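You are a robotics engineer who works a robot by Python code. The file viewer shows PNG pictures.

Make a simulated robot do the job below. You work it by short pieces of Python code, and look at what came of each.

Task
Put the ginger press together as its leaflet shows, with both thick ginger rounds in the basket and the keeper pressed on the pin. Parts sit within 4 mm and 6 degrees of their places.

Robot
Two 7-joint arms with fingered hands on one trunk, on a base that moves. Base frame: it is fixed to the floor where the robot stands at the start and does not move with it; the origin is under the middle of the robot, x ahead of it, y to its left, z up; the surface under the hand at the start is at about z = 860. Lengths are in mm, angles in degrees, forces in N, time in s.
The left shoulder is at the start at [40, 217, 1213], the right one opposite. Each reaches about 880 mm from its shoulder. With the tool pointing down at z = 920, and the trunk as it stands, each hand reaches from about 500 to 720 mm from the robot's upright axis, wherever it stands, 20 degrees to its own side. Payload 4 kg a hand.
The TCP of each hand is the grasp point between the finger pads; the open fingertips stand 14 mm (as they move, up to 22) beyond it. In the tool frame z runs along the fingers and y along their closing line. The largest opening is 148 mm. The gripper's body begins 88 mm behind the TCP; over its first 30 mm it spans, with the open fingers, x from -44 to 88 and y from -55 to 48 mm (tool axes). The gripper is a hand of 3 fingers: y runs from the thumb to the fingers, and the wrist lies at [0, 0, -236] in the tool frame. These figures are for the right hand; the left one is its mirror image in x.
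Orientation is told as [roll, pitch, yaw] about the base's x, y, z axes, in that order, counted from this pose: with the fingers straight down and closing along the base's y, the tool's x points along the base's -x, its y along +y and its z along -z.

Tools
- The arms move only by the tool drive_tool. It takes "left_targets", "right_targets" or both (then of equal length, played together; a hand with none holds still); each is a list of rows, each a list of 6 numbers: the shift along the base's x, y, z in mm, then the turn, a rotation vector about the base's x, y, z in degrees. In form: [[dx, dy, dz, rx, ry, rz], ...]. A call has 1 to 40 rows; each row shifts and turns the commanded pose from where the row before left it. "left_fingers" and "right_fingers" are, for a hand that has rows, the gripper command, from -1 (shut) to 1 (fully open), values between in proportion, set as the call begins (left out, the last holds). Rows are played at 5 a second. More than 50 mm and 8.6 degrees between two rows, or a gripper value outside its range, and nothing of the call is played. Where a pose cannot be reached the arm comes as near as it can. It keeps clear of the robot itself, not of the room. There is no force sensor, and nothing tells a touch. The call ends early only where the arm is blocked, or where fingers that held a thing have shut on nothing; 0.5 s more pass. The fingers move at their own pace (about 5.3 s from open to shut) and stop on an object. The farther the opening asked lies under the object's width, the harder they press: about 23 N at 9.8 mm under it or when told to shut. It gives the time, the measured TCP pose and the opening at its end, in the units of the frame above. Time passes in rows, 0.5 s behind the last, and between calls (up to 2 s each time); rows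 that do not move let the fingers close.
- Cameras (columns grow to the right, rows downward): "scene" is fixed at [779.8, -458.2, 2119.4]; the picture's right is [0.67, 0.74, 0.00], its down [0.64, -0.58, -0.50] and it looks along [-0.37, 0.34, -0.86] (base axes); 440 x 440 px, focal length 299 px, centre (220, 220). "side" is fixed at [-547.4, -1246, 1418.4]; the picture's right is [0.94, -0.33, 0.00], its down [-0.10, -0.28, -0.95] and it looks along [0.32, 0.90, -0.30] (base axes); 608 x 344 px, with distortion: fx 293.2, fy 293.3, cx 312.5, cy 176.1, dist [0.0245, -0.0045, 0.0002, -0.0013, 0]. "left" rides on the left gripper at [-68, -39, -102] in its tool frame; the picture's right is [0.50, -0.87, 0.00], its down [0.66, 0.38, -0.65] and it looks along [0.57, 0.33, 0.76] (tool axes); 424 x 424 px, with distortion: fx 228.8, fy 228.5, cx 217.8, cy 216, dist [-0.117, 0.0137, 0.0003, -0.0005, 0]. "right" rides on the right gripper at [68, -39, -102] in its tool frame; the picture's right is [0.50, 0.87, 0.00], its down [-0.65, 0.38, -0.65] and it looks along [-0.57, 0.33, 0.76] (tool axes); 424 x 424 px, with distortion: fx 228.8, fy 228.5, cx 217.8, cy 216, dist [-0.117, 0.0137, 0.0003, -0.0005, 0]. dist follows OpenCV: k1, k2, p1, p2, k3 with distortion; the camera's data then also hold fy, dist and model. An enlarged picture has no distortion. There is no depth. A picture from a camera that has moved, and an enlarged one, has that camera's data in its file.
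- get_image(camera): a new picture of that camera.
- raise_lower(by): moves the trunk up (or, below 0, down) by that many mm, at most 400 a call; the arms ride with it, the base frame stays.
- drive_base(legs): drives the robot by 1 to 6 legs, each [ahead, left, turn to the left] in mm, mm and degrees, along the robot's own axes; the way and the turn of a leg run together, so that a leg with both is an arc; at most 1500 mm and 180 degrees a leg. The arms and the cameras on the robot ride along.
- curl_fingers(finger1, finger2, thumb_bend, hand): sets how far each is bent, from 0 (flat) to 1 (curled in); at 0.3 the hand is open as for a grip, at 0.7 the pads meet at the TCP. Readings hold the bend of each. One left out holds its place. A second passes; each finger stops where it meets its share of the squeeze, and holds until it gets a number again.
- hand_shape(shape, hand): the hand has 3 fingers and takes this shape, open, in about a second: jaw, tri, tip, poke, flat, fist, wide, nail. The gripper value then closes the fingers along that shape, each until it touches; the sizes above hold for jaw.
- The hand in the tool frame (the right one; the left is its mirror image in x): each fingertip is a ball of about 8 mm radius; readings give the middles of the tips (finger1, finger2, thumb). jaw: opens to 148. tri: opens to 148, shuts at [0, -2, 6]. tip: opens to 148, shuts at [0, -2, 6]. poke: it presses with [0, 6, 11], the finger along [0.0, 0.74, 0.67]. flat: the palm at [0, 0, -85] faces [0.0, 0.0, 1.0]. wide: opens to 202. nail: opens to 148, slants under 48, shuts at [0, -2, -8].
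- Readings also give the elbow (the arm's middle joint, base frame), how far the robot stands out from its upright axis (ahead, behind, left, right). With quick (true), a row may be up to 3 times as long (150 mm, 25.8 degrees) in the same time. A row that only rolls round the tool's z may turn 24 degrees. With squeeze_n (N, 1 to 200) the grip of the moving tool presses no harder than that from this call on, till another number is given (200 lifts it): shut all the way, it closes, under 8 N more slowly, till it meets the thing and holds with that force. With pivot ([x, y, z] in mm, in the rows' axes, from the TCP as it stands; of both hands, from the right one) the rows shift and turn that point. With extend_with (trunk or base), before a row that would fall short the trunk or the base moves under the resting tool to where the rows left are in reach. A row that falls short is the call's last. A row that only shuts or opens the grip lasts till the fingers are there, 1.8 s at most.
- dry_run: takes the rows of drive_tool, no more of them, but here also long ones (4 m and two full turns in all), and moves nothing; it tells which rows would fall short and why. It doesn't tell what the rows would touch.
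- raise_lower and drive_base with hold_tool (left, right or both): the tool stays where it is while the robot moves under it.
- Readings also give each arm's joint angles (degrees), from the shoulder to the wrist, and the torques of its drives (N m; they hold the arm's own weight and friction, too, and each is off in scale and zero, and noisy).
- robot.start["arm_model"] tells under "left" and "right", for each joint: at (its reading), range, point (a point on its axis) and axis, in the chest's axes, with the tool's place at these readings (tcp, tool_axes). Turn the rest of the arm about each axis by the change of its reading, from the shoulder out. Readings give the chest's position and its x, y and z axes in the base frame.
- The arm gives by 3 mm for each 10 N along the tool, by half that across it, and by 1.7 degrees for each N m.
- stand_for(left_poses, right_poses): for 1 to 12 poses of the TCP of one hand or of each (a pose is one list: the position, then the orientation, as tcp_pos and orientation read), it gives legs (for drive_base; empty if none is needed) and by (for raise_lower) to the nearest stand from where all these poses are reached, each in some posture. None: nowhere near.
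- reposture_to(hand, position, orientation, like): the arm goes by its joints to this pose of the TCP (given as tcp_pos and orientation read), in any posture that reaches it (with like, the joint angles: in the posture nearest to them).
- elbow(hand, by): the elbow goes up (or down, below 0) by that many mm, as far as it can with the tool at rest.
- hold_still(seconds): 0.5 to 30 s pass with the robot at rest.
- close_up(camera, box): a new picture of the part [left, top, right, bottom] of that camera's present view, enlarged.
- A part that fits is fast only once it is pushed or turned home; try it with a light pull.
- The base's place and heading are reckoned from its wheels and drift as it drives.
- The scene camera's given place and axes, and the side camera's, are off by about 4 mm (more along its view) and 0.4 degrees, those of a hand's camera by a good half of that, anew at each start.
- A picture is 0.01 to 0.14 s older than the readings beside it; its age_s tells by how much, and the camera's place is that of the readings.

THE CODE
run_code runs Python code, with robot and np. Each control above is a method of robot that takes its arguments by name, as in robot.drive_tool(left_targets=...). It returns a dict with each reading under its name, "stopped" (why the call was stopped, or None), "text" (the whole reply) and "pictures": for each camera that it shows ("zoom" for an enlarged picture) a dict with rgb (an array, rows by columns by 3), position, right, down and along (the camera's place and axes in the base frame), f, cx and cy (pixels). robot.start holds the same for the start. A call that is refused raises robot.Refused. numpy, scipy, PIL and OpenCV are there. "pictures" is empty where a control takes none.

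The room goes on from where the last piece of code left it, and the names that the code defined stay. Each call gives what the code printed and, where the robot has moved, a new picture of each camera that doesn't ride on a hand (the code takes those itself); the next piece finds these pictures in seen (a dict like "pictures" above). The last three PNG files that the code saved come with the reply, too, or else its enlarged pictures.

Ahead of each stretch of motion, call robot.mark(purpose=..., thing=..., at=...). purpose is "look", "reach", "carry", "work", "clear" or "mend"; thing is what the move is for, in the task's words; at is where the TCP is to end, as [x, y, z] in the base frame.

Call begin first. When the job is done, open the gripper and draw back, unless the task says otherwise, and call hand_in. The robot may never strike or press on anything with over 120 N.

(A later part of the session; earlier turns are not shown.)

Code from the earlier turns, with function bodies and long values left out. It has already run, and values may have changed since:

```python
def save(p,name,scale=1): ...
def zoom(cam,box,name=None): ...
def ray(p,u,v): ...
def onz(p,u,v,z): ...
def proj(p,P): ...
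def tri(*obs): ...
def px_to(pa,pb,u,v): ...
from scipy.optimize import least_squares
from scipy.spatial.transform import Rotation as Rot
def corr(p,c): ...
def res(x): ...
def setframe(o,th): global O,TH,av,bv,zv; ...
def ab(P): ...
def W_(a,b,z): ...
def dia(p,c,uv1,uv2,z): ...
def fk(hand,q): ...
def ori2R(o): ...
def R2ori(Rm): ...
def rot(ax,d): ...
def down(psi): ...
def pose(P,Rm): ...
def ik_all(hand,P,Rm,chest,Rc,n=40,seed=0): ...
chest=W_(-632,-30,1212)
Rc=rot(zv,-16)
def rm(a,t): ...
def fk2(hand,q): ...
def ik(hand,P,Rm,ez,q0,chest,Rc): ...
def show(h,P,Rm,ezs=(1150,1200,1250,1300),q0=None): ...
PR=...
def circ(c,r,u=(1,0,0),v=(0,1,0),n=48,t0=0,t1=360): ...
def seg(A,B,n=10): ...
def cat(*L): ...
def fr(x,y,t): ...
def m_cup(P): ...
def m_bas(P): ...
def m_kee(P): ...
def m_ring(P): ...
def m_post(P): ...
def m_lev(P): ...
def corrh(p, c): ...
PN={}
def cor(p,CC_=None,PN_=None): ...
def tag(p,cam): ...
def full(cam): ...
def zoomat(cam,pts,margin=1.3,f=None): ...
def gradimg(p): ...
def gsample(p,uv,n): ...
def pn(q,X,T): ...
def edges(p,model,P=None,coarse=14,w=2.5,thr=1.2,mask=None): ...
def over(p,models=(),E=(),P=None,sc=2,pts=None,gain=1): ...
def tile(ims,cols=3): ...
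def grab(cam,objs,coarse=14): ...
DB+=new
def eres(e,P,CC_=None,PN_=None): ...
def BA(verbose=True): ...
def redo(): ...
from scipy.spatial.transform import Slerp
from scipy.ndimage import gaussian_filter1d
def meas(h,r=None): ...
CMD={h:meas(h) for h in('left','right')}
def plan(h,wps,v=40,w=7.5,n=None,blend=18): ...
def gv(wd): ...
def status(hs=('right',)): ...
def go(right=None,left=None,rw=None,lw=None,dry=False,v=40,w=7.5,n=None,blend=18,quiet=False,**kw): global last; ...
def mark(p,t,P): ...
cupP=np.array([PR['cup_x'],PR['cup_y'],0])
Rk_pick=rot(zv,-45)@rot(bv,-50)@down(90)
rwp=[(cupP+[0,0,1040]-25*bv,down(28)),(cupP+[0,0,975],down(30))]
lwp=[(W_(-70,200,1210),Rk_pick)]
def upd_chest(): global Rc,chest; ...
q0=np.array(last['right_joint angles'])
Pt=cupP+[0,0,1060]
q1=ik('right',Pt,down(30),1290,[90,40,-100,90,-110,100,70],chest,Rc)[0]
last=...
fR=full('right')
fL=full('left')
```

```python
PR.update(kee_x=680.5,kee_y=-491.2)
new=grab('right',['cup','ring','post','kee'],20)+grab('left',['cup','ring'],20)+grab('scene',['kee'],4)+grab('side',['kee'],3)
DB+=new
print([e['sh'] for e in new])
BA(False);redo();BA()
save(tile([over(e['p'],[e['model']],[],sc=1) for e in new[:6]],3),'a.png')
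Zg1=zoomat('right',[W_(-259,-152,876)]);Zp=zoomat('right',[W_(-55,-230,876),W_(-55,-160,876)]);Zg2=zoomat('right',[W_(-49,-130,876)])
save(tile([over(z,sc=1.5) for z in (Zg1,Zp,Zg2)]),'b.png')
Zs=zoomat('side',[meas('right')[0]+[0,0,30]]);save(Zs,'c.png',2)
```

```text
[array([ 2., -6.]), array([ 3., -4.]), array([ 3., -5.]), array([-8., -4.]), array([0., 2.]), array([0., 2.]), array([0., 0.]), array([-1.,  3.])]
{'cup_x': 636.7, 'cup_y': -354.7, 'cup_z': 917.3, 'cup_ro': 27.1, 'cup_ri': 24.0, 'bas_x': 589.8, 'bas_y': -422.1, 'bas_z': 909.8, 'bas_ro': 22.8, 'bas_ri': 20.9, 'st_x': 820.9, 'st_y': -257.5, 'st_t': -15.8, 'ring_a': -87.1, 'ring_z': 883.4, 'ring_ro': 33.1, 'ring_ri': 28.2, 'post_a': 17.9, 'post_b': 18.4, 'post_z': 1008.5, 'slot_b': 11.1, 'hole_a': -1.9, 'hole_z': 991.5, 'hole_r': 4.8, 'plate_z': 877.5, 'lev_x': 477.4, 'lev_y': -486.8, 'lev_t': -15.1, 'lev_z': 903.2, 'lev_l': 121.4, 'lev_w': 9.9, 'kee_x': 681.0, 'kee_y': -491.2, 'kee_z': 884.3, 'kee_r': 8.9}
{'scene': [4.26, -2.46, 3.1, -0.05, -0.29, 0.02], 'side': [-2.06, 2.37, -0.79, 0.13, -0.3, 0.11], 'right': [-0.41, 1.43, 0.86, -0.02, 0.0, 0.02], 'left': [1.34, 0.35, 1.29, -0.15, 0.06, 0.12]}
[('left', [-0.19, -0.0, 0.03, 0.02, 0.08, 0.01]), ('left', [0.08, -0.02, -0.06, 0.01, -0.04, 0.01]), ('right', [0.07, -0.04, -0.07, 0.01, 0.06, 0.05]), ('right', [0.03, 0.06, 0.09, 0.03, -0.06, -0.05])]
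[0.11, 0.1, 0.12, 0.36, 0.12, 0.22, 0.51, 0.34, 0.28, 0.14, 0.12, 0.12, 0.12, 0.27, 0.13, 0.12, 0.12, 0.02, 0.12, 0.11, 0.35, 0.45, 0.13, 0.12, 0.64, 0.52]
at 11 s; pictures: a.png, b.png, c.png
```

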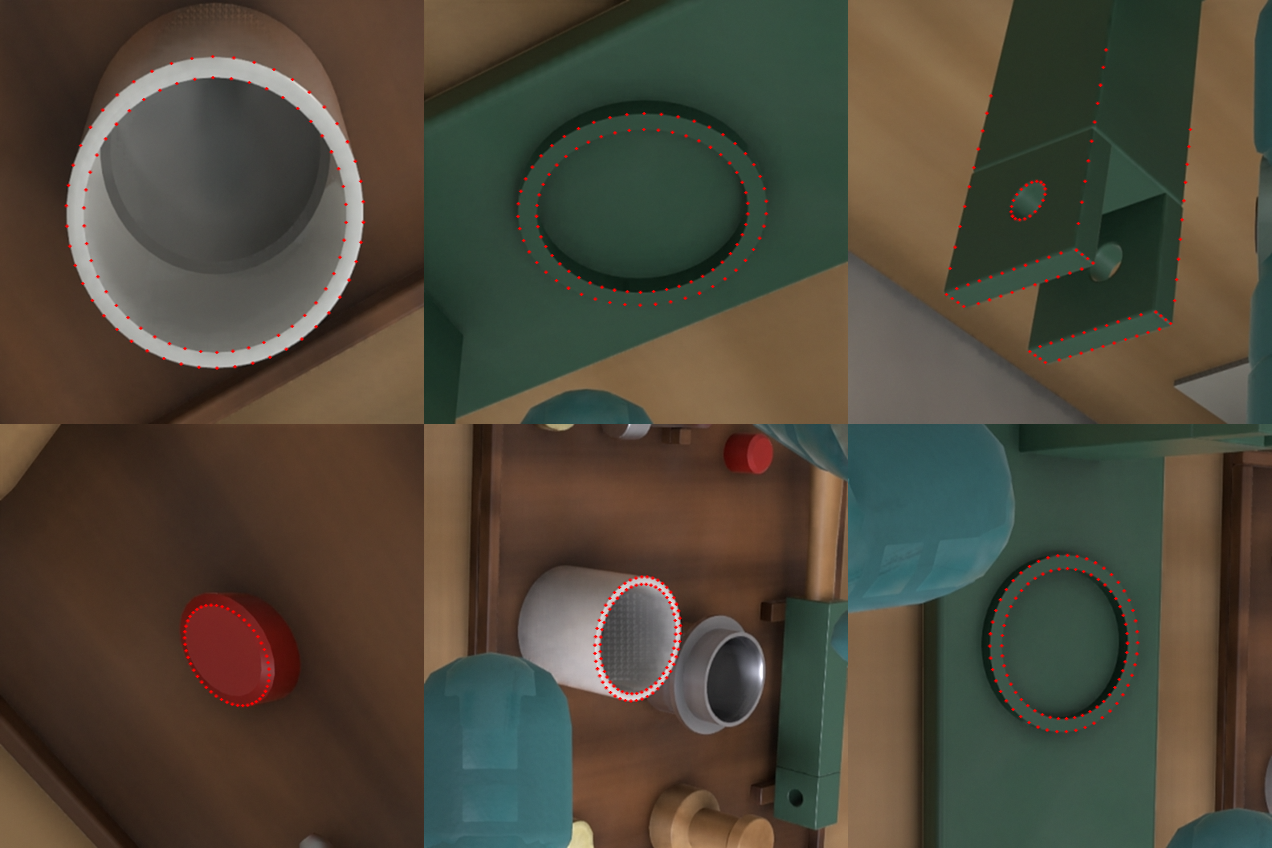

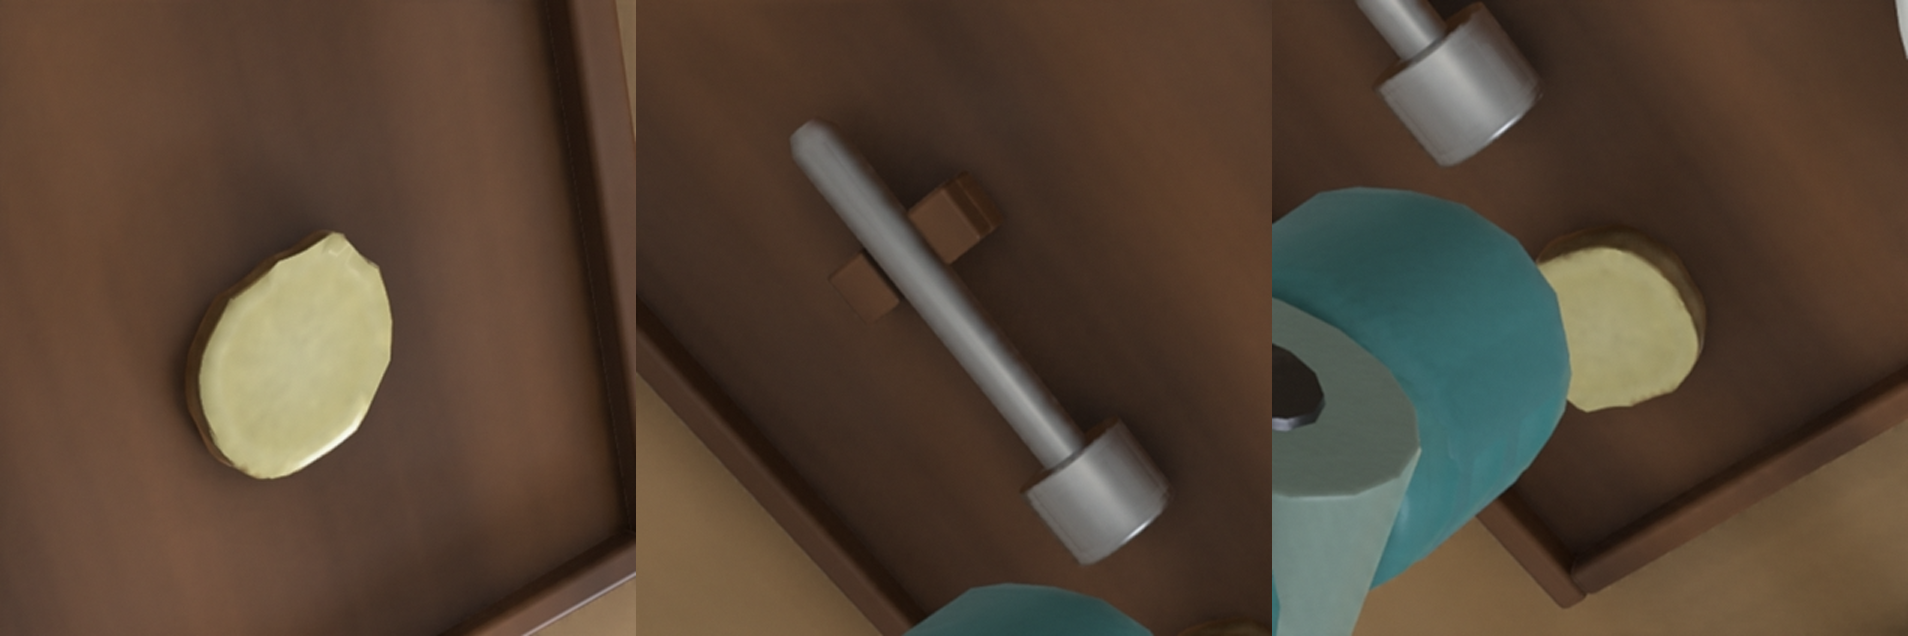

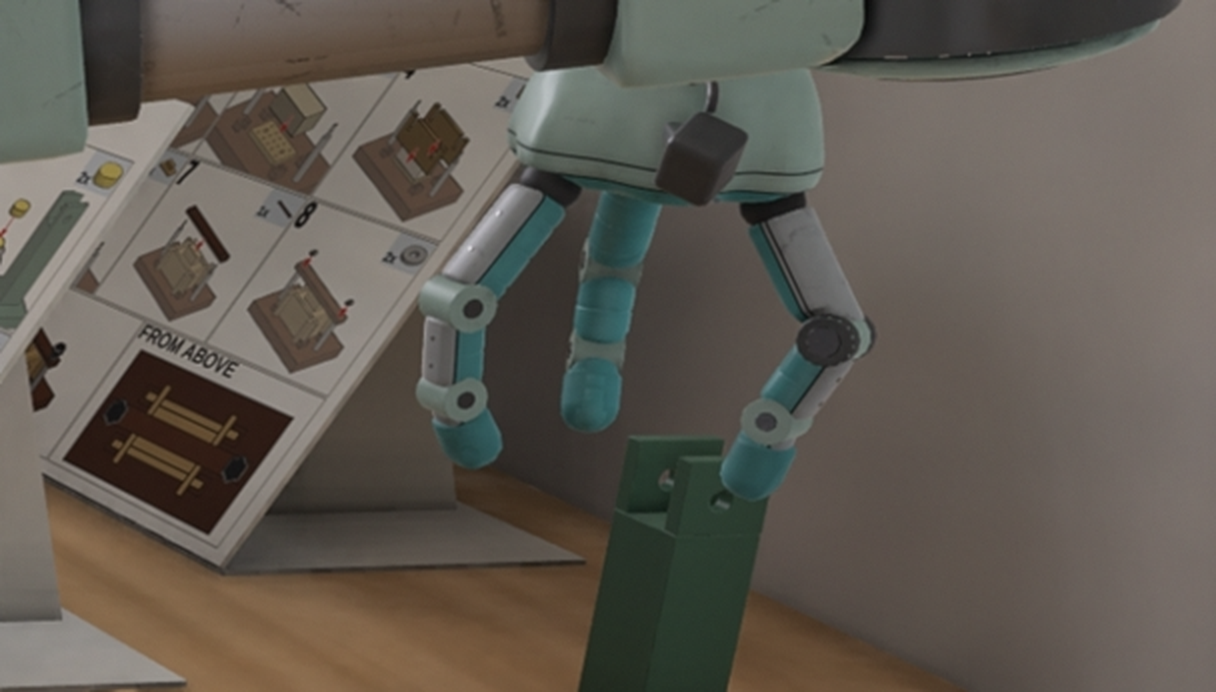

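```python
def sync(h,ori=False):
    P,R_=meas(h);CMD[h]=(P,R_ if ori else CMD[h][1])
def grip(h,wd,n=1,**kw):
    global last
    last=robot.drive_tool(**{h+'_targets':[[0]*6]*n,h+'_fingers':gv(wd)},**kw);status([h]);
    if last['stopped']:print(last['stopped'])
cupP=np.array([PR['cup_x'],PR['cup_y'],0])
sync('right');mark('reach','cup',cupP+[0,0,906])
go([(cupP+[0,0,906],None)],rw=70,v=35)
e1=grab('right',['cup'],25)
print(ab(cupP),e1[0]['sh'])
assert np.linalg.norm((meas('right')[0]-cupP)[:2])<2.5
grip('right',40,squeeze_n=12)
e2=grab('right',['cup'],25);print(e2[0]['sh'])
save(tile([over(e['p'],[e['model']],[e],sc=1.5) for e in e1+e2],3),'a.png')
```

```text
right tcp [-150.1 -146.2  905.6] meas-cmd [ 0.7 -2.5 -0.4] [-0.   0.2  0. ] w 69.2 [0.51, 0.51, 0.51] [[37.3, 21.6, 5.5], [-37.1, 21.9, 5.8], [-0.3, -42.9, 6.0]]
   q [86.6, 29.2, -97.8, 100.1, -124.4, 97.4, 101.5] elbow [-270. -398. 1189.] tq [15.81, -0.36, 4.37, 0.97, 0.08, -0.07, 0.23] t 13.3 chest z 1211.8
[-150.8 -143.7    0. ] [14. 25.]
Traceback (most recent call last):
  File "code22", line 12, in <module>
    assert np.linalg.norm((meas('right')[0]-cupP)[:2])<2.5
           ^^^^^^^^^^^^^^^^^^^^^^^^^^^^^^^^^^^^^^^^^^^^^^^
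AssertionError
at 13 s; pictures: scene, side, 094_zoom.png
```

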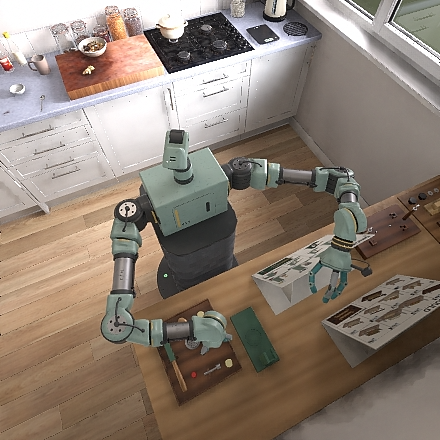

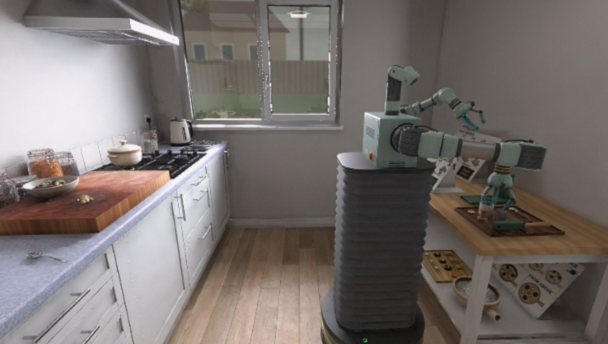

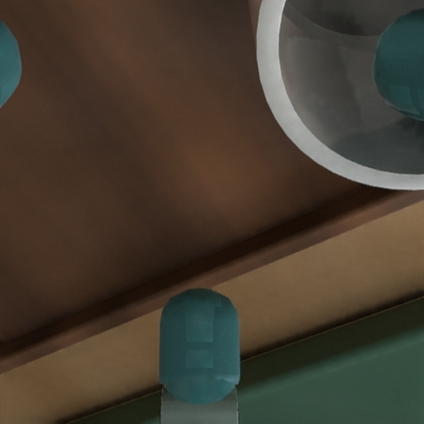

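```python
fR=full('right');fL=full('left')
save(tile([over(fR,[m_cup,m_ring,m_bas]),over(zoomat('left',m_cup(PR)[0],3),[m_cup,m_ring,m_bas])]),'a.png')
Zs=zoomat('side',[meas('right')[0]+[0,0,30]]);save(over(Zs,[m_cup,m_bas]),'c.png')
print(last['text'])
print({k:v for k,v in e1[0]['p'].items() if k not in('rgb','g')})
```

```text
time_s: 13.3
left_tcp_pos: [807.8, -44.2, 1211.2]
left_orientation: [-50.0, -0.2, 29.2]
left_gripper_width: 47.3
left_shape: jaw
left_bend: [0.57, 0.57, 0.57]
left_fingertips: [[-26.8, 15.2, 6.0], [26.7, 15.7, 6.0], [0.5, -31.5, 6.4]]
left_joint angles: [93.0, 59.4, -64.7, 104.2, -105.4, 78.4, -20.0]
left_joint torques: [12.58, -0.26, 5.87, 0.57, 0.1, -0.47, -0.08]
left_elbow: [575.1, 319.0, 1237.0]
right_tcp_pos: [636.7, -357.4, 905.6]
right_orientation: [0.0, 0.2, 14.3]
right_gripper_width: 69.2
right_shape: jaw
right_bend: [0.51, 0.51, 0.51]
right_fingertips: [[37.3, 21.6, 5.5], [-37.1, 21.9, 5.8], [-0.3, -42.9, 6.0]]
right_joint angles: [86.6, 29.2, -97.8, 100.1, -124.4, 97.4, 101.5]
right_joint torques: [15.81, -0.36, 4.37, 0.97, 0.08, -0.07, 0.23]
right_elbow: [452.5, -567.1, 1188.8]
right joints allow a turn about the tool's z of: [100.0, -280.0]
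trunk travel left (down, up): [-384.0, 122.0]
robot x, y, heading: [197.4, -107.3, -16.0]
stands out: [603.0, 276.0, 594.0, 434.0]
chest position: [200.4, -109.7, 1211.8]
chest axes: [[0.9616, -0.2746, -0.0046], [0.2746, 0.9616, -0.0009], [0.0047, -0.0004, 1.0]]
{'position': array([ 581.1, -412.6, 1007.1]), 'right': array([-6.992e-01,  7.151e-01, -1.000e-04]), 'down': array([0.542 , 0.5301, 0.6521]), 'along': array([ 0.4664,  0.4558, -0.7581]), 'f': 695.5, 'cx': 195.3, 'cy': 227.9, 'age_s': 0.128, 'cam': 'right', 'pid': ('right', np.float64(581.1), np.float64(-412.6), np.float64(1007.1))}
at 13 s; pictures: a.png, c.png
```

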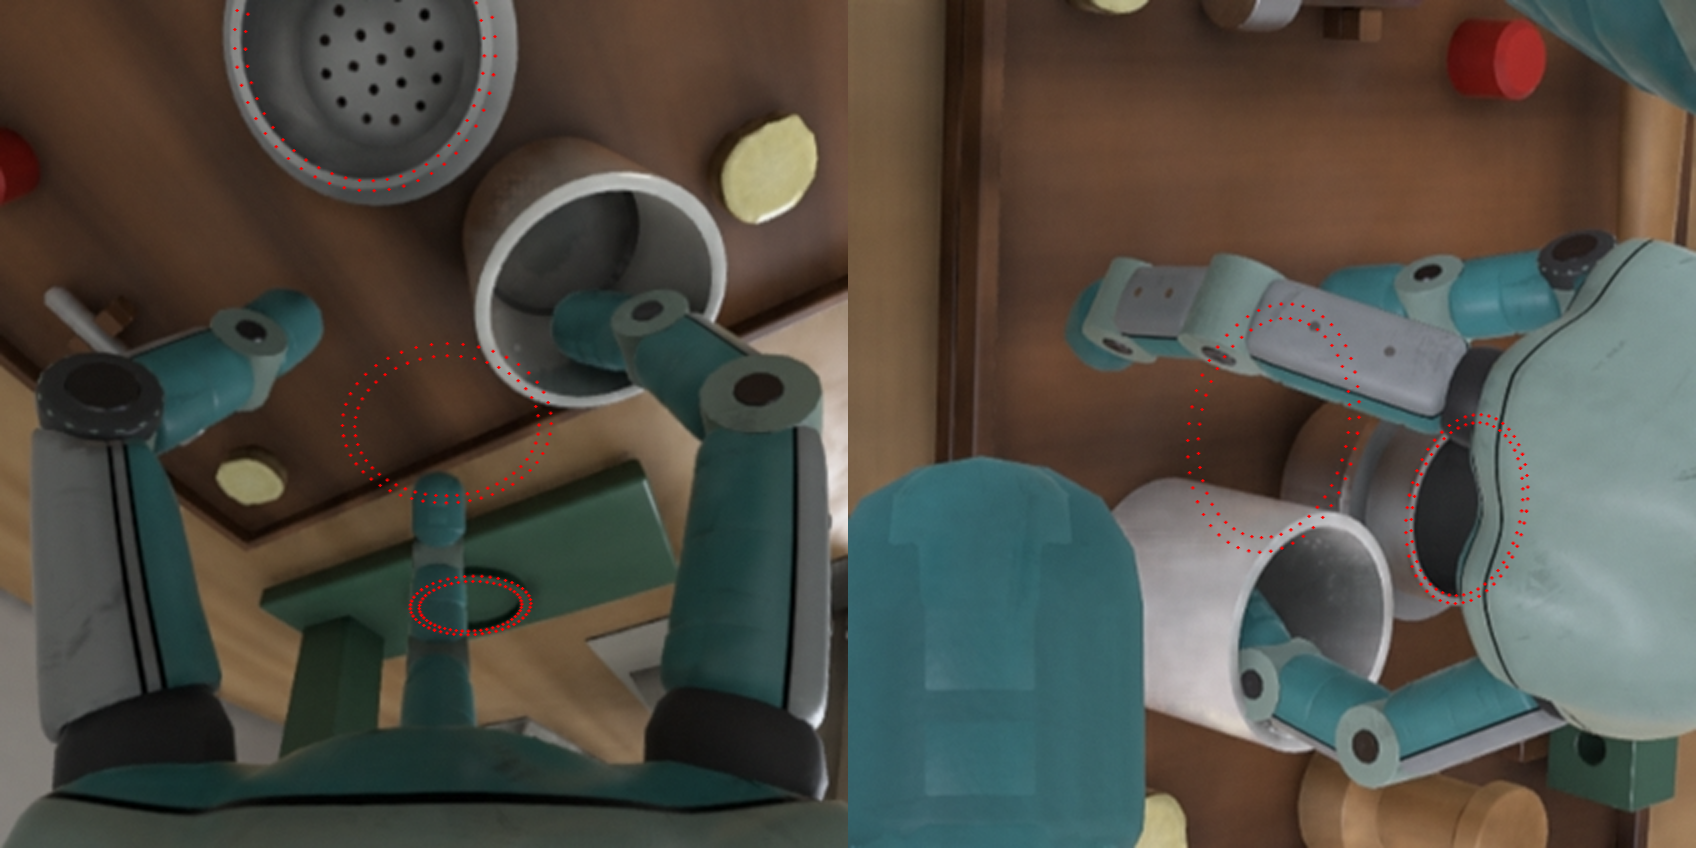

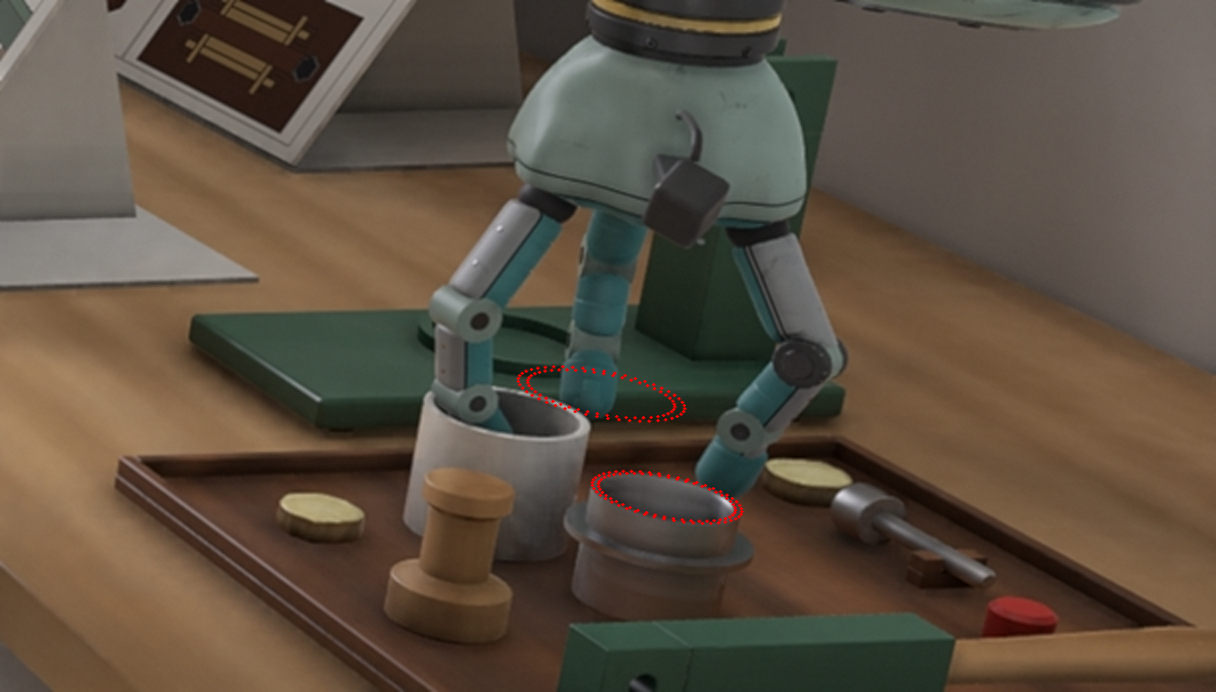

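```python
def fit(E,P,keys,iters=2,w=2.5,verbose=True):
    P=dict(P)
    for it in range(iters+1):
        def f(x):
            Q=dict(P);Q.update(zip(keys,x));return np.r_[np.concatenate([eres(e,Q) for e in E]),(x-x0)*.01]
        x0=np.array([P[k] for k in keys],float)
        so=least_squares(f,x0,loss='cauchy',f_scale=.7 if it else 1.5);P.update(zip(keys,so.x))
        if it<iters:E=[edges(e['p'],e['model'],P,coarse=0,w=w,mask=e['mask']) for e in E]
    if verbose:print({k:round(float(P[k]),2) for k in keys},[(len(e['idx']),round(float(np.median(np.abs(eres(e,P)))),2)) for e in E])
    return P,E
c0=onz(cor(fR),600/2,292/2,917.3);print(ab(c0))
Q=dict(PR,cup_x=c0[0],cup_y=c0[1])
E=[edges(zoomat(c,m_cup(Q)[0]),m_cup,Q,coarse=20 if c!='side' else 5,w=4) for c in('right','left','side')]
Q,E=fit(E,Q,['cup_x','cup_y','cup_z'])
P_,R_=meas('right');print('cup',ab([Q['cup_x'],Q['cup_y'],Q['cup_z']]),'tips',ab(P_+np.array(last['right_fingertips'])@R_.T))
save(tile([over(e['p'],[m_cup],P=Q,sc=1.3) for e in E]),'a.png')
```

```text
[-198.1 -162.5  917.3]
{'cup_x': 587.79, 'cup_y': -356.91, 'cup_z': 917.64} [(85, 0.23), (70, 0.85), (81, 0.76)]
cup [-197.3 -159.1  917.6] tips [[-193.2 -146.2  900.2]
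 [-129.  -108.7  899.7]
 [-128.3 -183.2  899.6]]
at 13 s; pictures: none, as the robot has not moved
```

```python
cupP=np.array([Q['cup_x'],Q['cup_y'],0])
sync('right');mark('mend','cup',cupP+[0,0,945])
P0=CMD['right'][0]
go([(P0+[0,0,42],None),(cupP+[0,0,945],down(68))],v=20,blend=6)
E=[edges(zoomat(c,m_cup(Q)[0]),m_cup,Q,coarse=20 if c!='side' else 5,w=4) for c in('right','side')]
Q,E=fit(E,Q,['cup_x','cup_y','cup_z']);print(ab([Q['cup_x'],Q['cup_y'],Q['cup_z']]))
save(tile([over(e['p'],[m_cup],P=Q,sc=1.3) for e in E]),'a.png')
```

```text
right tcp [-195.9 -159.2  945.1] meas-cmd [ 1.4 -0.1  0.1] [-0.2 -0.1 -0.2] w 69.2 [0.51, 0.51, 0.51] [[37.3, 21.6, 5.5], [-37.1, 21.9, 5.8], [-0.3, -42.9, 6.0]]
   q [94.0, 33.7, -101.1, 113.3, -120.2, 96.7, 72.1] elbow [-282. -422. 1229.] tq [16.09, 0.49, 4.27, 0.56, 0.08, -0.12, 0.1] t 15.8 chest z 1211.8
{'cup_x': 587.94, 'cup_y': -355.81, 'cup_z': 917.03} [(96, 0.12), (76, 0.25)]
[-197.4 -158.   917. ]
at 16 s; pictures: scene, side, a.png
```

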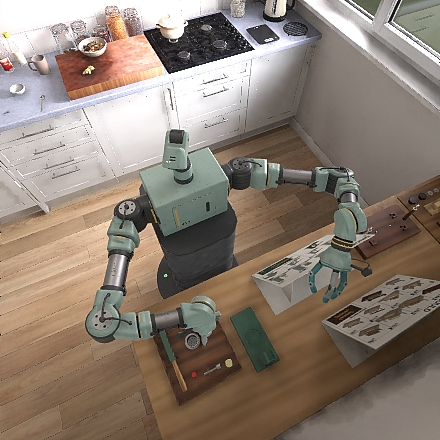

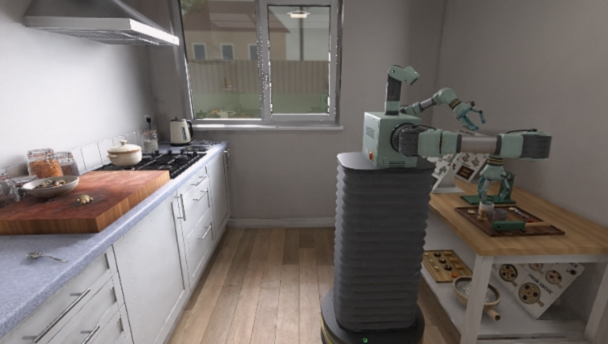

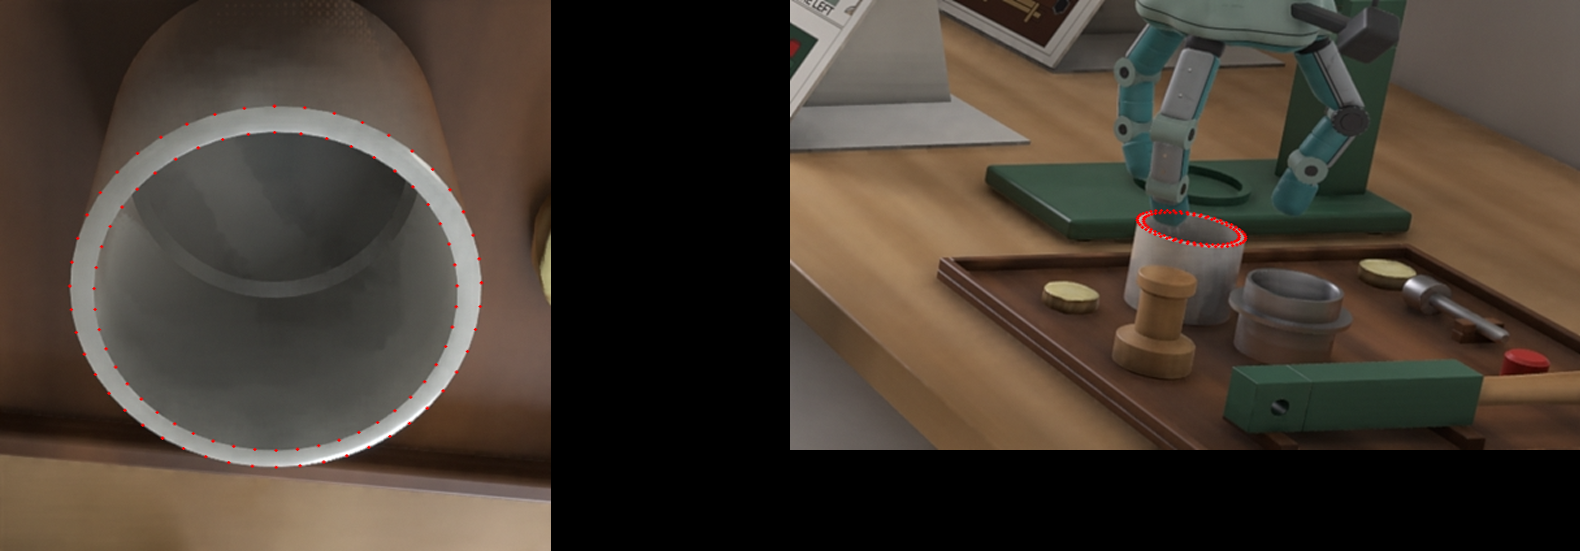

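```python
def track(model,Q,keys,cams=('right',),coarse=25,w=4,verbose=True):
    E=[edges(zoomat(c,model(Q)[0]),model,Q,coarse=coarse if c in('right','left') else 5,w=w if c in('right','left') else 2.5) for c in cams]
    return fit(E,Q,keys,verbose=verbose)
cupP=np.array([Q['cup_x'],Q['cup_y'],0])
mark('reach','cup',cupP+[0,0,907])
go([(cupP+[0,0,907],None)],v=18)
Q,E=track(m_cup,Q,['cup_x','cup_y','cup_z']);print(ab([Q['cup_x'],Q['cup_y'],Q['cup_z']]))
if np.hypot(Q['cup_x']-cupP[0],Q['cup_y']-cupP[1])<2.5 and len(E[0]['idx'])>80:
    grip('right',40,squeeze_n=12)
    Q,E=track(m_cup,Q,['cup_x','cup_y','cup_z'],('right','side'));print(ab([Q['cup_x'],Q['cup_y'],Q['cup_z']]))
save(tile([over(e['p'],[m_cup],P=Q,sc=1.3) for e in E]),'a.png')
```

```text
right tcp [-197.6 -158.6  908. ] meas-cmd [-0.2 -0.6  1. ] [-0.2  0.  -0.2] w 69.2 [0.51, 0.51, 0.51] [[37.3, 21.6, 5.5], [-37.1, 21.9, 5.8], [-0.3, -42.9, 6.0]]
   q [89.7, 33.2, -102.6, 112.1, -123.5, 93.8, 73.5] elbow [-282. -419. 1205.] tq [15.64, -0.07, 4.6, 0.78, -0.08, -0.04, 0.16] t 17.1 chest z 1211.8
{'cup_x': 588.97, 'cup_y': -356.35, 'cup_z': 917.46} [(96, 0.13)]
[-196.3 -158.2  917.5]
right tcp [-197.6 -158.6  907.7] meas-cmd [-0.2 -0.6  0.7] [-0.2  0.  -0.2] w 49.3 [0.57, 0.57, 0.57] [[27.9, 16.1, 5.7], [-27.8, 16.3, 6.2], [-0.1, -30.9, 5.1]]
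   q [89.7, 33.2, -102.6, 112.2, -123.6, 93.8, 73.6] elbow [-282. -419. 1205.] tq [15.93, 0.82, 4.47, 0.9, 0.03, 0.01, 0.17] t 18.2 chest z 1211.8
{'cup_x': 588.57, 'cup_y': -356.51, 'cup_z': 918.61} [(95, 0.23), (76, 0.88)]
[-196.6 -158.5  918.6]
at 18 s; pictures: scene, side, a.png
```

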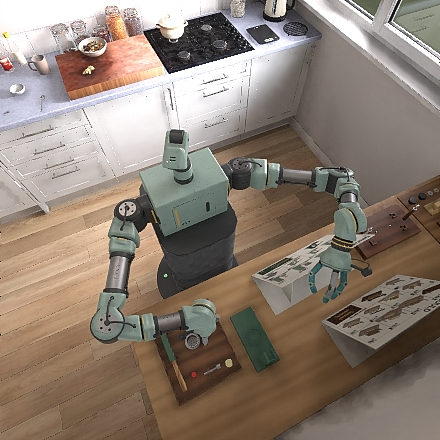

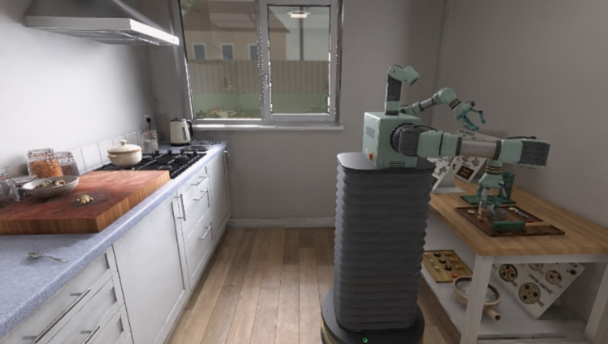

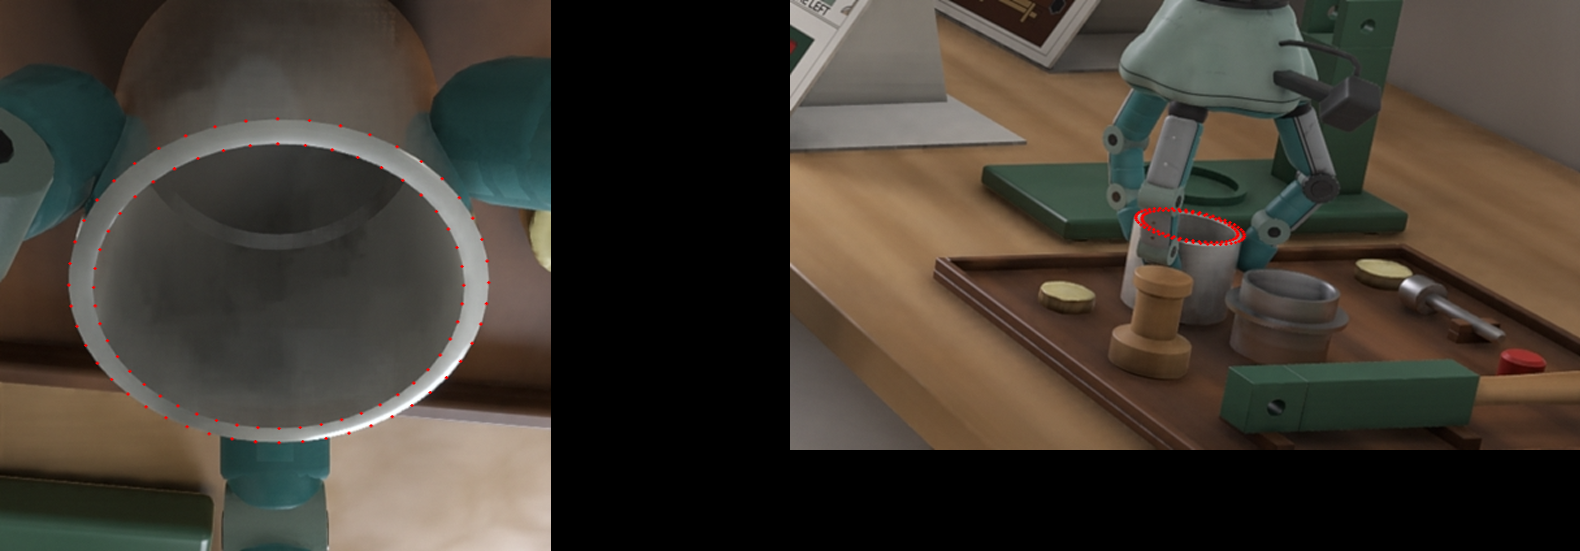

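```python
ringP=W_(PR['ring_a'],0,0)
mark('carry','cup',ringP+[0,0,918])
P0=CMD['right'][0]
go([(P0+[0,0,42],None),(ringP+[0,0,950],down(30)),(ringP+[0,0,929],None)],v=30,blend=12)
def axes(tx,ty):
    Rm=Rot.from_rotvec([tx,ty,0],degrees=True).as_matrix();return Rm[:,0],Rm[:,1],Rm[:,2]
def m_cuph(P):
    u,v,n=axes(P['tx'],P['ty']);c=np.array([P['x'],P['y'],P['z']])
    return cat(circ(c,P['ro'],u,v),circ(c,P['ri'],u,v))
def m_foot(P):
    u,v,n=axes(P['tx'],P['ty']);c=np.array([P['x'],P['y'],P['z']])
    return circ(c-n*P['h'],P['rf'],u,v,72)
def facing(p,X,c,lim=.3):
    d=cor(p)['position']-c;d[2]=0;d/=np.linalg.norm(d);r=X-c;r[:,2]=0;return r@d/np.linalg.norm(r,axis=1)>lim
P_=meas('right')[0]
H=dict(x=P_[0]+.5,y=P_[1],z=P_[2]+10.7,tx=0,ty=0,ro=PR['cup_ro'],ri=PR['cup_ri'],rf=PR['cup_ro'],h=50)
H,E=track(m_cuph,H,['x','y','z','tx','ty'],('right',))
print('rim',ab([H['x'],H['y'],H['z']]),'foot',ab(m_foot(H)[0].mean(0)))
Z=[zoomat(c,np.vstack([m_ring(PR)[0],m_cuph(H)[0]]),1.15) for c in('right','left','side')]
save(tile([over(z,[m_cuph,m_foot],P=H,sc=2,pts=m_ring(PR)[0],gain=1.3) for z in Z[:2]]),'a.png')
save(over(Z[2],[m_cuph,m_foot],P=H,sc=4,pts=m_ring(PR)[0])[400:1000,800:1650],'b.png')
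```

```text
right tcp [-86.1   0.  930.4] meas-cmd [1.  0.  1.4] [-0.2 -0.  -0.2] w 49.3 [0.57, 0.57, 0.57] [[27.9, 16.1, 5.7], [-27.8, 16.3, 6.2], [-0.1, -30.9, 5.1]]
   q [88.4, 3.6, -96.2, 68.4, -120.4, 100.4, 93.8] elbow [-235. -237. 1199.] tq [19.57, -0.09, 4.14, 0.25, -0.02, 0.04, 0.19] t 20.9 chest z 1213.0
{'x': 739.56, 'y': -233.56, 'z': 940.47, 'tx': -0.35, 'ty': -0.08} [(93, 0.13)]
rim [-8.470e+01  9.000e-01  9.405e+02] foot [-8.460e+01  6.000e-01  8.905e+02]
at 21 s; pictures: scene, side, a.png, b.png
```

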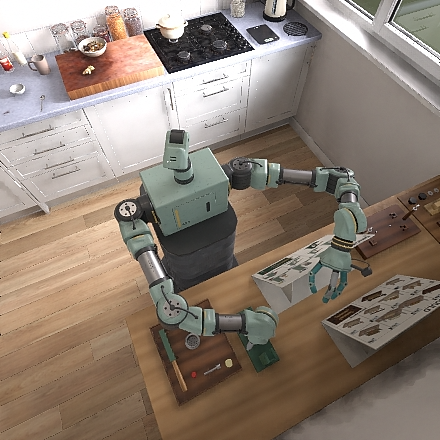

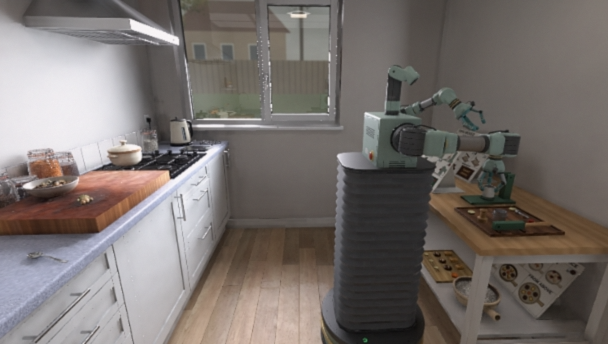

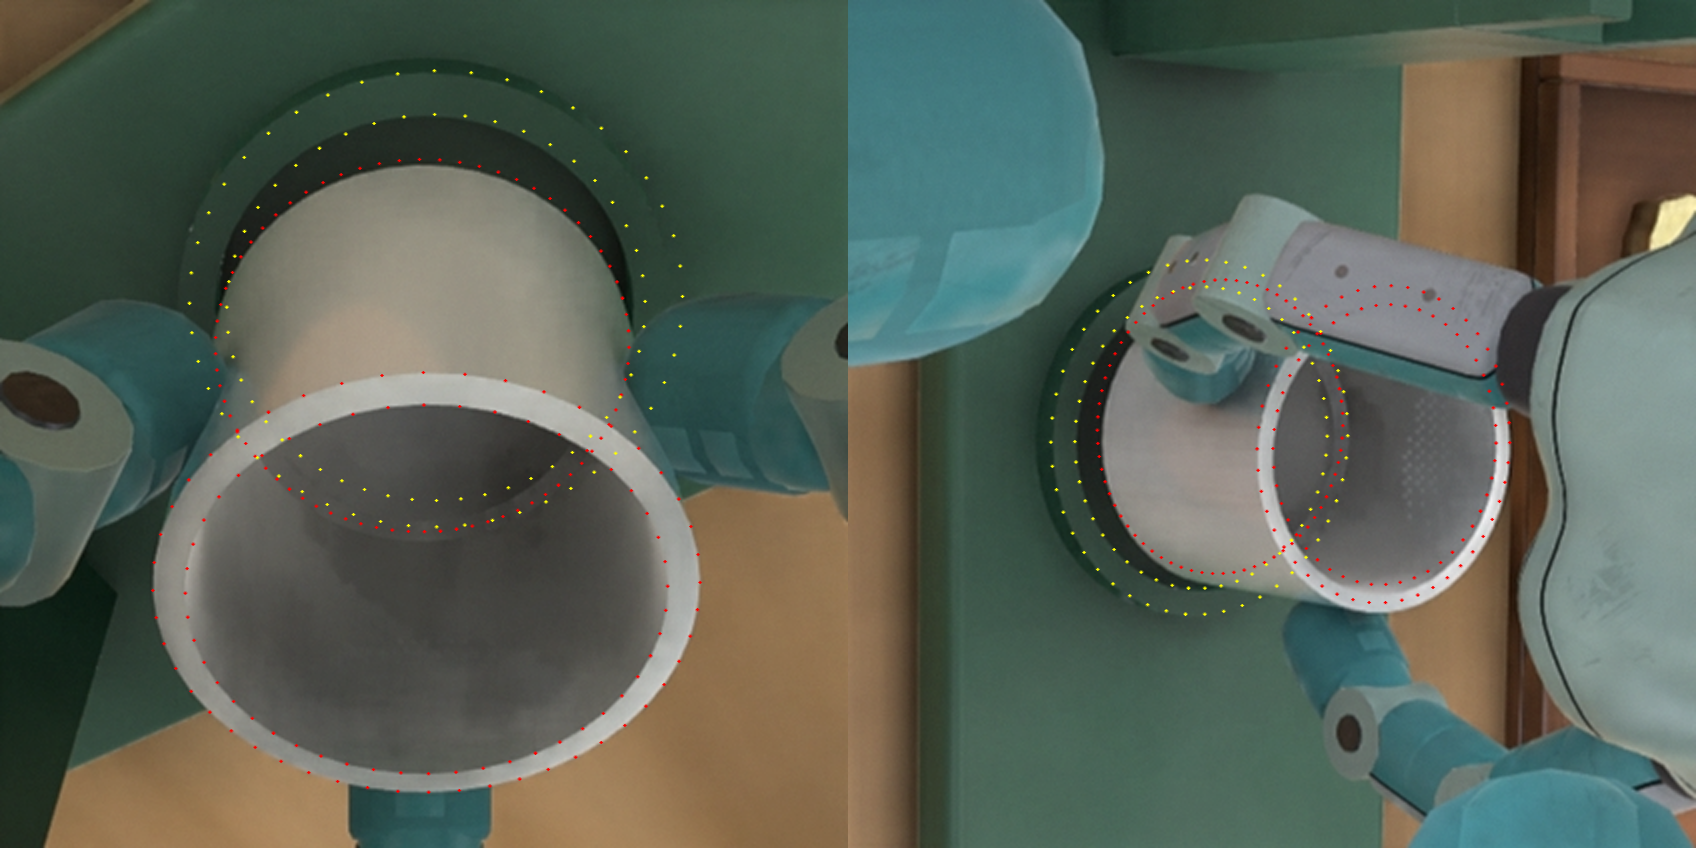

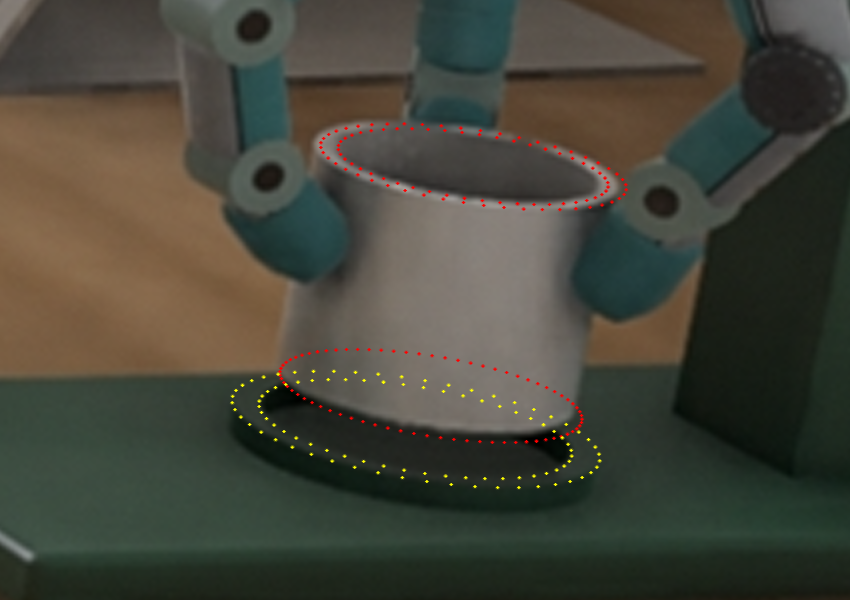

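```python
np.set_printoptions(suppress=True)
def jfit(E,P,keys,iters=2,w=2.5,sp=(1.0,.15),prior=None,verbose=True):
    # fits object keys and the hand cameras' present pose errors together
    P=dict(P);pids=sorted({e['p']['pid'] for e in E if e['p']['cam'] in('left','right')});nk=len(keys)
    for it in range(iters+1):
        x0=np.r_[[P[k] for k in keys],np.concatenate([PN.get(i,np.zeros(6)) for i in pids]+[np.zeros(0)])]
        def un(x):return dict(P,**dict(zip(keys,x))),{c:x[nk+6*i:nk+6*i+6] for i,c in enumerate(pids)}
        def f(x):
            Q,N=un(x);r=[];c=.7 if it else 2
            for e in E:
                d=eres(e,Q,None,N);r.append(np.sign(d)*np.sqrt(np.log1p((d/c)**2))*c/1.5)
            for i in pids:r.append(np.r_[N[i][:3]/sp[0],N[i][3:]/sp[1]])
            r.append((x[:nk]-x0[:nk])/20)
            if prior:r.append(np.array([(Q[k]-m)/sd for k,(m,sd) in prior.items()]))
            return np.concatenate(r)
        so=least_squares(f,x0,max_nfev=30);P,N=un(so.x);PN.update(N)
        if it<iters:E=[edges(e['p'],e['model'],P,coarse=0,w=w,mask=e['mask']) for e in E]
    if verbose:print({k:round(float(P[k]),2) for k in keys},[(e['p']['cam'],len(e['idx']),round(float(np.median(np.abs(eres(e,P)))),2)) for e in E],[(i[0],PN[i].round(2).tolist()) for i in pids])
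    return P,E
H=dict(PR,**H);H['h']=48.5;E=[]
for z in Z:
    cs=10 if z['cam']!='side' else 2
    X=m_ring(PR)[0];E.append(edges(z,m_ring,H,coarse=cs,mask=facing(z,X,X.mean(0),.05)))
    X=m_foot(H)[0];E.append(edges(z,m_foot,H,coarse=min(cs,4),mask=facing(z,X,X.mean(0),.3)))
    E.append(edges(z,m_cuph,H,coarse=min(cs,4)))
H,E=jfit(E,H,['x','y','z','tx','ty','h'])
print('rim',ab([H['x'],H['y'],H['z']]),'foot',ab(m_foot(H)[0].mean(0)))
```

```text
{'x': 738.4, 'y': -232.68, 'z': 940.9, 'tx': -0.25, 'ty': -0.01, 'h': 48.52} [('right', 41, 0.11), ('right', 29, 0.11), ('right', 92, 0.12), ('left', 42, 0.13), ('left', 24, 0.13), ('left', 70, 0.13), ('side', 38, 0.62), ('side', 29, 0.14), ('side', 86, 0.39)] [('left', [0.09, 0.16, 0.24, 0.02, -0.05, 0.0]), ('right', [-1.04, 0.75, 0.54, 0.04, 0.09, 0.04])]
rim [-86.1   1.4 940.9] foot [-86.    1.2 892.4]
at 21 s; pictures: none, as the robot has not moved
```

```python
def rel(h,da,db,dz,R_=None):return (CMD[h][0]+da*av+db*bv+dz*zv,R_)
def cupcheck(H,d):
    H=dict(H);H['x']+=d[0];H['y']+=d[1];H['z']+=d[2];E=[]
    Z=[zoomat(c,np.vstack([m_ring(PR)[0],m_cuph(H)[0]]),1.15) for c in('right','left','side')]
    for z in Z:
        cs=10 if z['cam']!='side' else 2
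        X=m_ring(PR)[0];mk=facing(z,X,X.mean(0),.05);mk[48:]&=H['z']>934;E.append(edges(z,m_ring,H,coarse=cs,mask=mk))
        E.append(edges(z,m_cuph,H,coarse=cs))
    H,E=jfit(E,H,['x','y','z','tx','ty'])
    print('rim',ab([H['x'],H['y'],H['z']]),'foot',ab(m_foot(H)[0].mean(0)));return H,Z
P1=meas('right')[0]
go([rel('right',-1.1,-1.2,-6.5)],v=5)
H,Z=cupcheck(H,meas('right')[0]-P1)
ft=ab(m_foot(H)[0].mean(0));err=np.array([PR['ring_a'],0])-ft[:2]
if np.linalg.norm(err)<1.0:
    P1=meas('right')[0]
    go([rel('right',err[0],err[1],-2),rel('right',err[0],err[1],878.4-ft[2])],v=5,blend=0)
    H,Z=cupcheck(H,meas('right')[0]-P1)
save(tile([over(z,sc=1.3,gain=1.3) for z in Z]),'a.png')
```

```text
right tcp [-87.4  -0.7 923.6] meas-cmd [0.8 0.5 1.1] [-0.2 -0.  -0.1] w 49.3 [0.57, 0.57, 0.57] [[27.9, 16.1, 5.7], [-27.8, 16.3, 6.2], [-0.1, -30.9, 5.1]]
   q [87.8, 3.9, -96.4, 69.0, -120.8, 99.9, 94.4] elbow [-237. -241. 1195.] tq [18.77, 0.63, 4.03, 0.53, -0.07, -0.09, 0.19] t 21.8 chest z 1213.0
{'x': 736.66, 'y': -233.39, 'z': 934.22, 'tx': -0.52, 'ty': -0.01} [('right', 39, 0.15), ('right', 92, 0.12), ('left', 32, 0.13), ('left', 68, 0.11), ('side', 23, 0.25), ('side', 87, 0.5)] [('left', [0.14, 0.06, 0.3, 0.02, -0.04, 0.01]), ('right', [-0.27, -0.01, -0.35, -0.08, 0.07, 0.0])]
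rim [-87.6   0.3 934.2] foot [-87.5  -0.1 885.7]
right tcp [-88.1  -1.7 917. ] meas-cmd [-0.4 -0.6  1.8] [-0.2 -0.  -0.1] w 49.3 [0.57, 0.57, 0.57] [[27.9, 16.1, 5.7], [-27.8, 16.3, 6.2], [-0.1, -30.9, 5.1]]
   q [87.1, 4.0, -96.5, 68.9, -121.1, 99.2, 94.6] elbow [-239. -238. 1190.] tq [17.71, -0.69, 3.47, 0.57, 0.07, -0.02, 0.05] t 22.8 chest z 1213.0
{'x': 735.98, 'y': -234.37, 'z': 927.4, 'tx': -0.07, 'ty': -0.03} [('right', 17, 0.34), ('right', 93, 0.13), ('left', 16, 0.22), ('left', 66, 0.12), ('side', 19, 0.25), ('side', 79, 0.48)] [('left', [0.12, -0.02, 0.1, 0.02, -0.02, 0.01]), ('right', [-0.27, 0.25, 0.53, -0.02, 0.02, 0.01])]
rim [-88.   -0.9 927.4] foot [-87.9  -0.9 878.9]
at 23 s; pictures: scene, side
```

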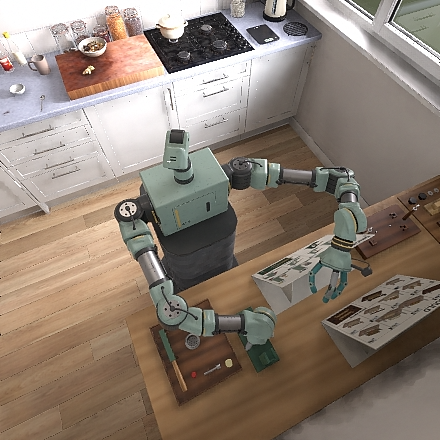

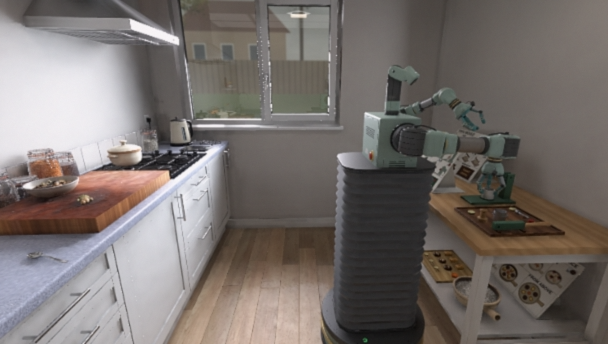

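```python
basP=np.array([PR['bas_x'],PR['bas_y'],0])
mark('clear','cup',CMD['right'][0]+[0,0,45])
grip('right',66)
mark('reach','basket',basP+[0,0,908])
go([rel('right',0,0,52),(basP+[0,0,968],down(10)),(basP+[0,0,942],None)],v=30,blend=10)
Z=zoomat('left',np.vstack([m_ring(PR)[0],m_cuph(H)[0]]),1.3)
Hc,E=track(m_cuph,H,['x','y','z','tx','ty'],('left','scene','side'),coarse=6);print('cup rim',ab([Hc['x'],Hc['y'],Hc['z']]))
Q,E=track(m_bas,PR,['bas_x','bas_y','bas_z']);print('basket',ab([Q['bas_x'],Q['bas_y'],Q['bas_z']]),ab(basP))
zb=zoomat('right',circ([Q['bas_x'],Q['bas_y'],895],32)[0],1.3)
save(tile([over(Z,[m_cuph],P=Hc),over(zb,[m_bas],P=Q,pts=circ([Q['bas_x'],Q['bas_y'],895],29.3)[0])]),'a.png')
```

```text
right tcp [-88.5  -0.6 915.6] meas-cmd [-0.8  0.5  0.4] [-0.2 -0.  -0.1] w 65.8 [0.52, 0.52, 0.52] [[35.1, 19.7, 5.7], [-34.9, 19.9, 5.3], [-0.7, -39.4, 5.8]]
   q [87.0, 3.9, -96.5, 68.9, -121.1, 99.2, 94.7] elbow [-239. -238. 1190.] tq [18.56, 0.82, 4.19, 0.76, 0.05, 0.06, 0.13] t 24.0 chest z 1213.0
right tcp [-177.6 -221.1  942.4] meas-cmd [0.1 0.1 0.4] [0.  0.1 0.2] w 65.7 [0.52, 0.52, 0.52] [[35.1, 19.7, 5.7], [-34.9, 19.9, 5.3], [-0.7, -39.4, 5.8]]
   q [89.0, 42.3, -94.7, 110.4, -124.6, 102.7, 115.7] elbow [-315. -471. 1205.] tq [14.74, 0.63, 3.98, 0.56, -0.05, -0.12, 0.15] t 27.1 chest z 1212.8
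{'x': 736.33, 'y': -234.67, 'z': 928.85, 'tx': 0.49, 'ty': -0.38} [(96, 0.14), (95, 0.11), (79, 1.03)]
cup rim [-87.6  -1.  928.9]
{'bas_x': 591.45, 'bas_y': -422.42, 'bas_z': 910.05} [(85, 0.13)]
basket [-176.  -221.1  910. ] [-177.7 -221.2    0. ]
at 27 s; pictures: scene, side, a.png
```

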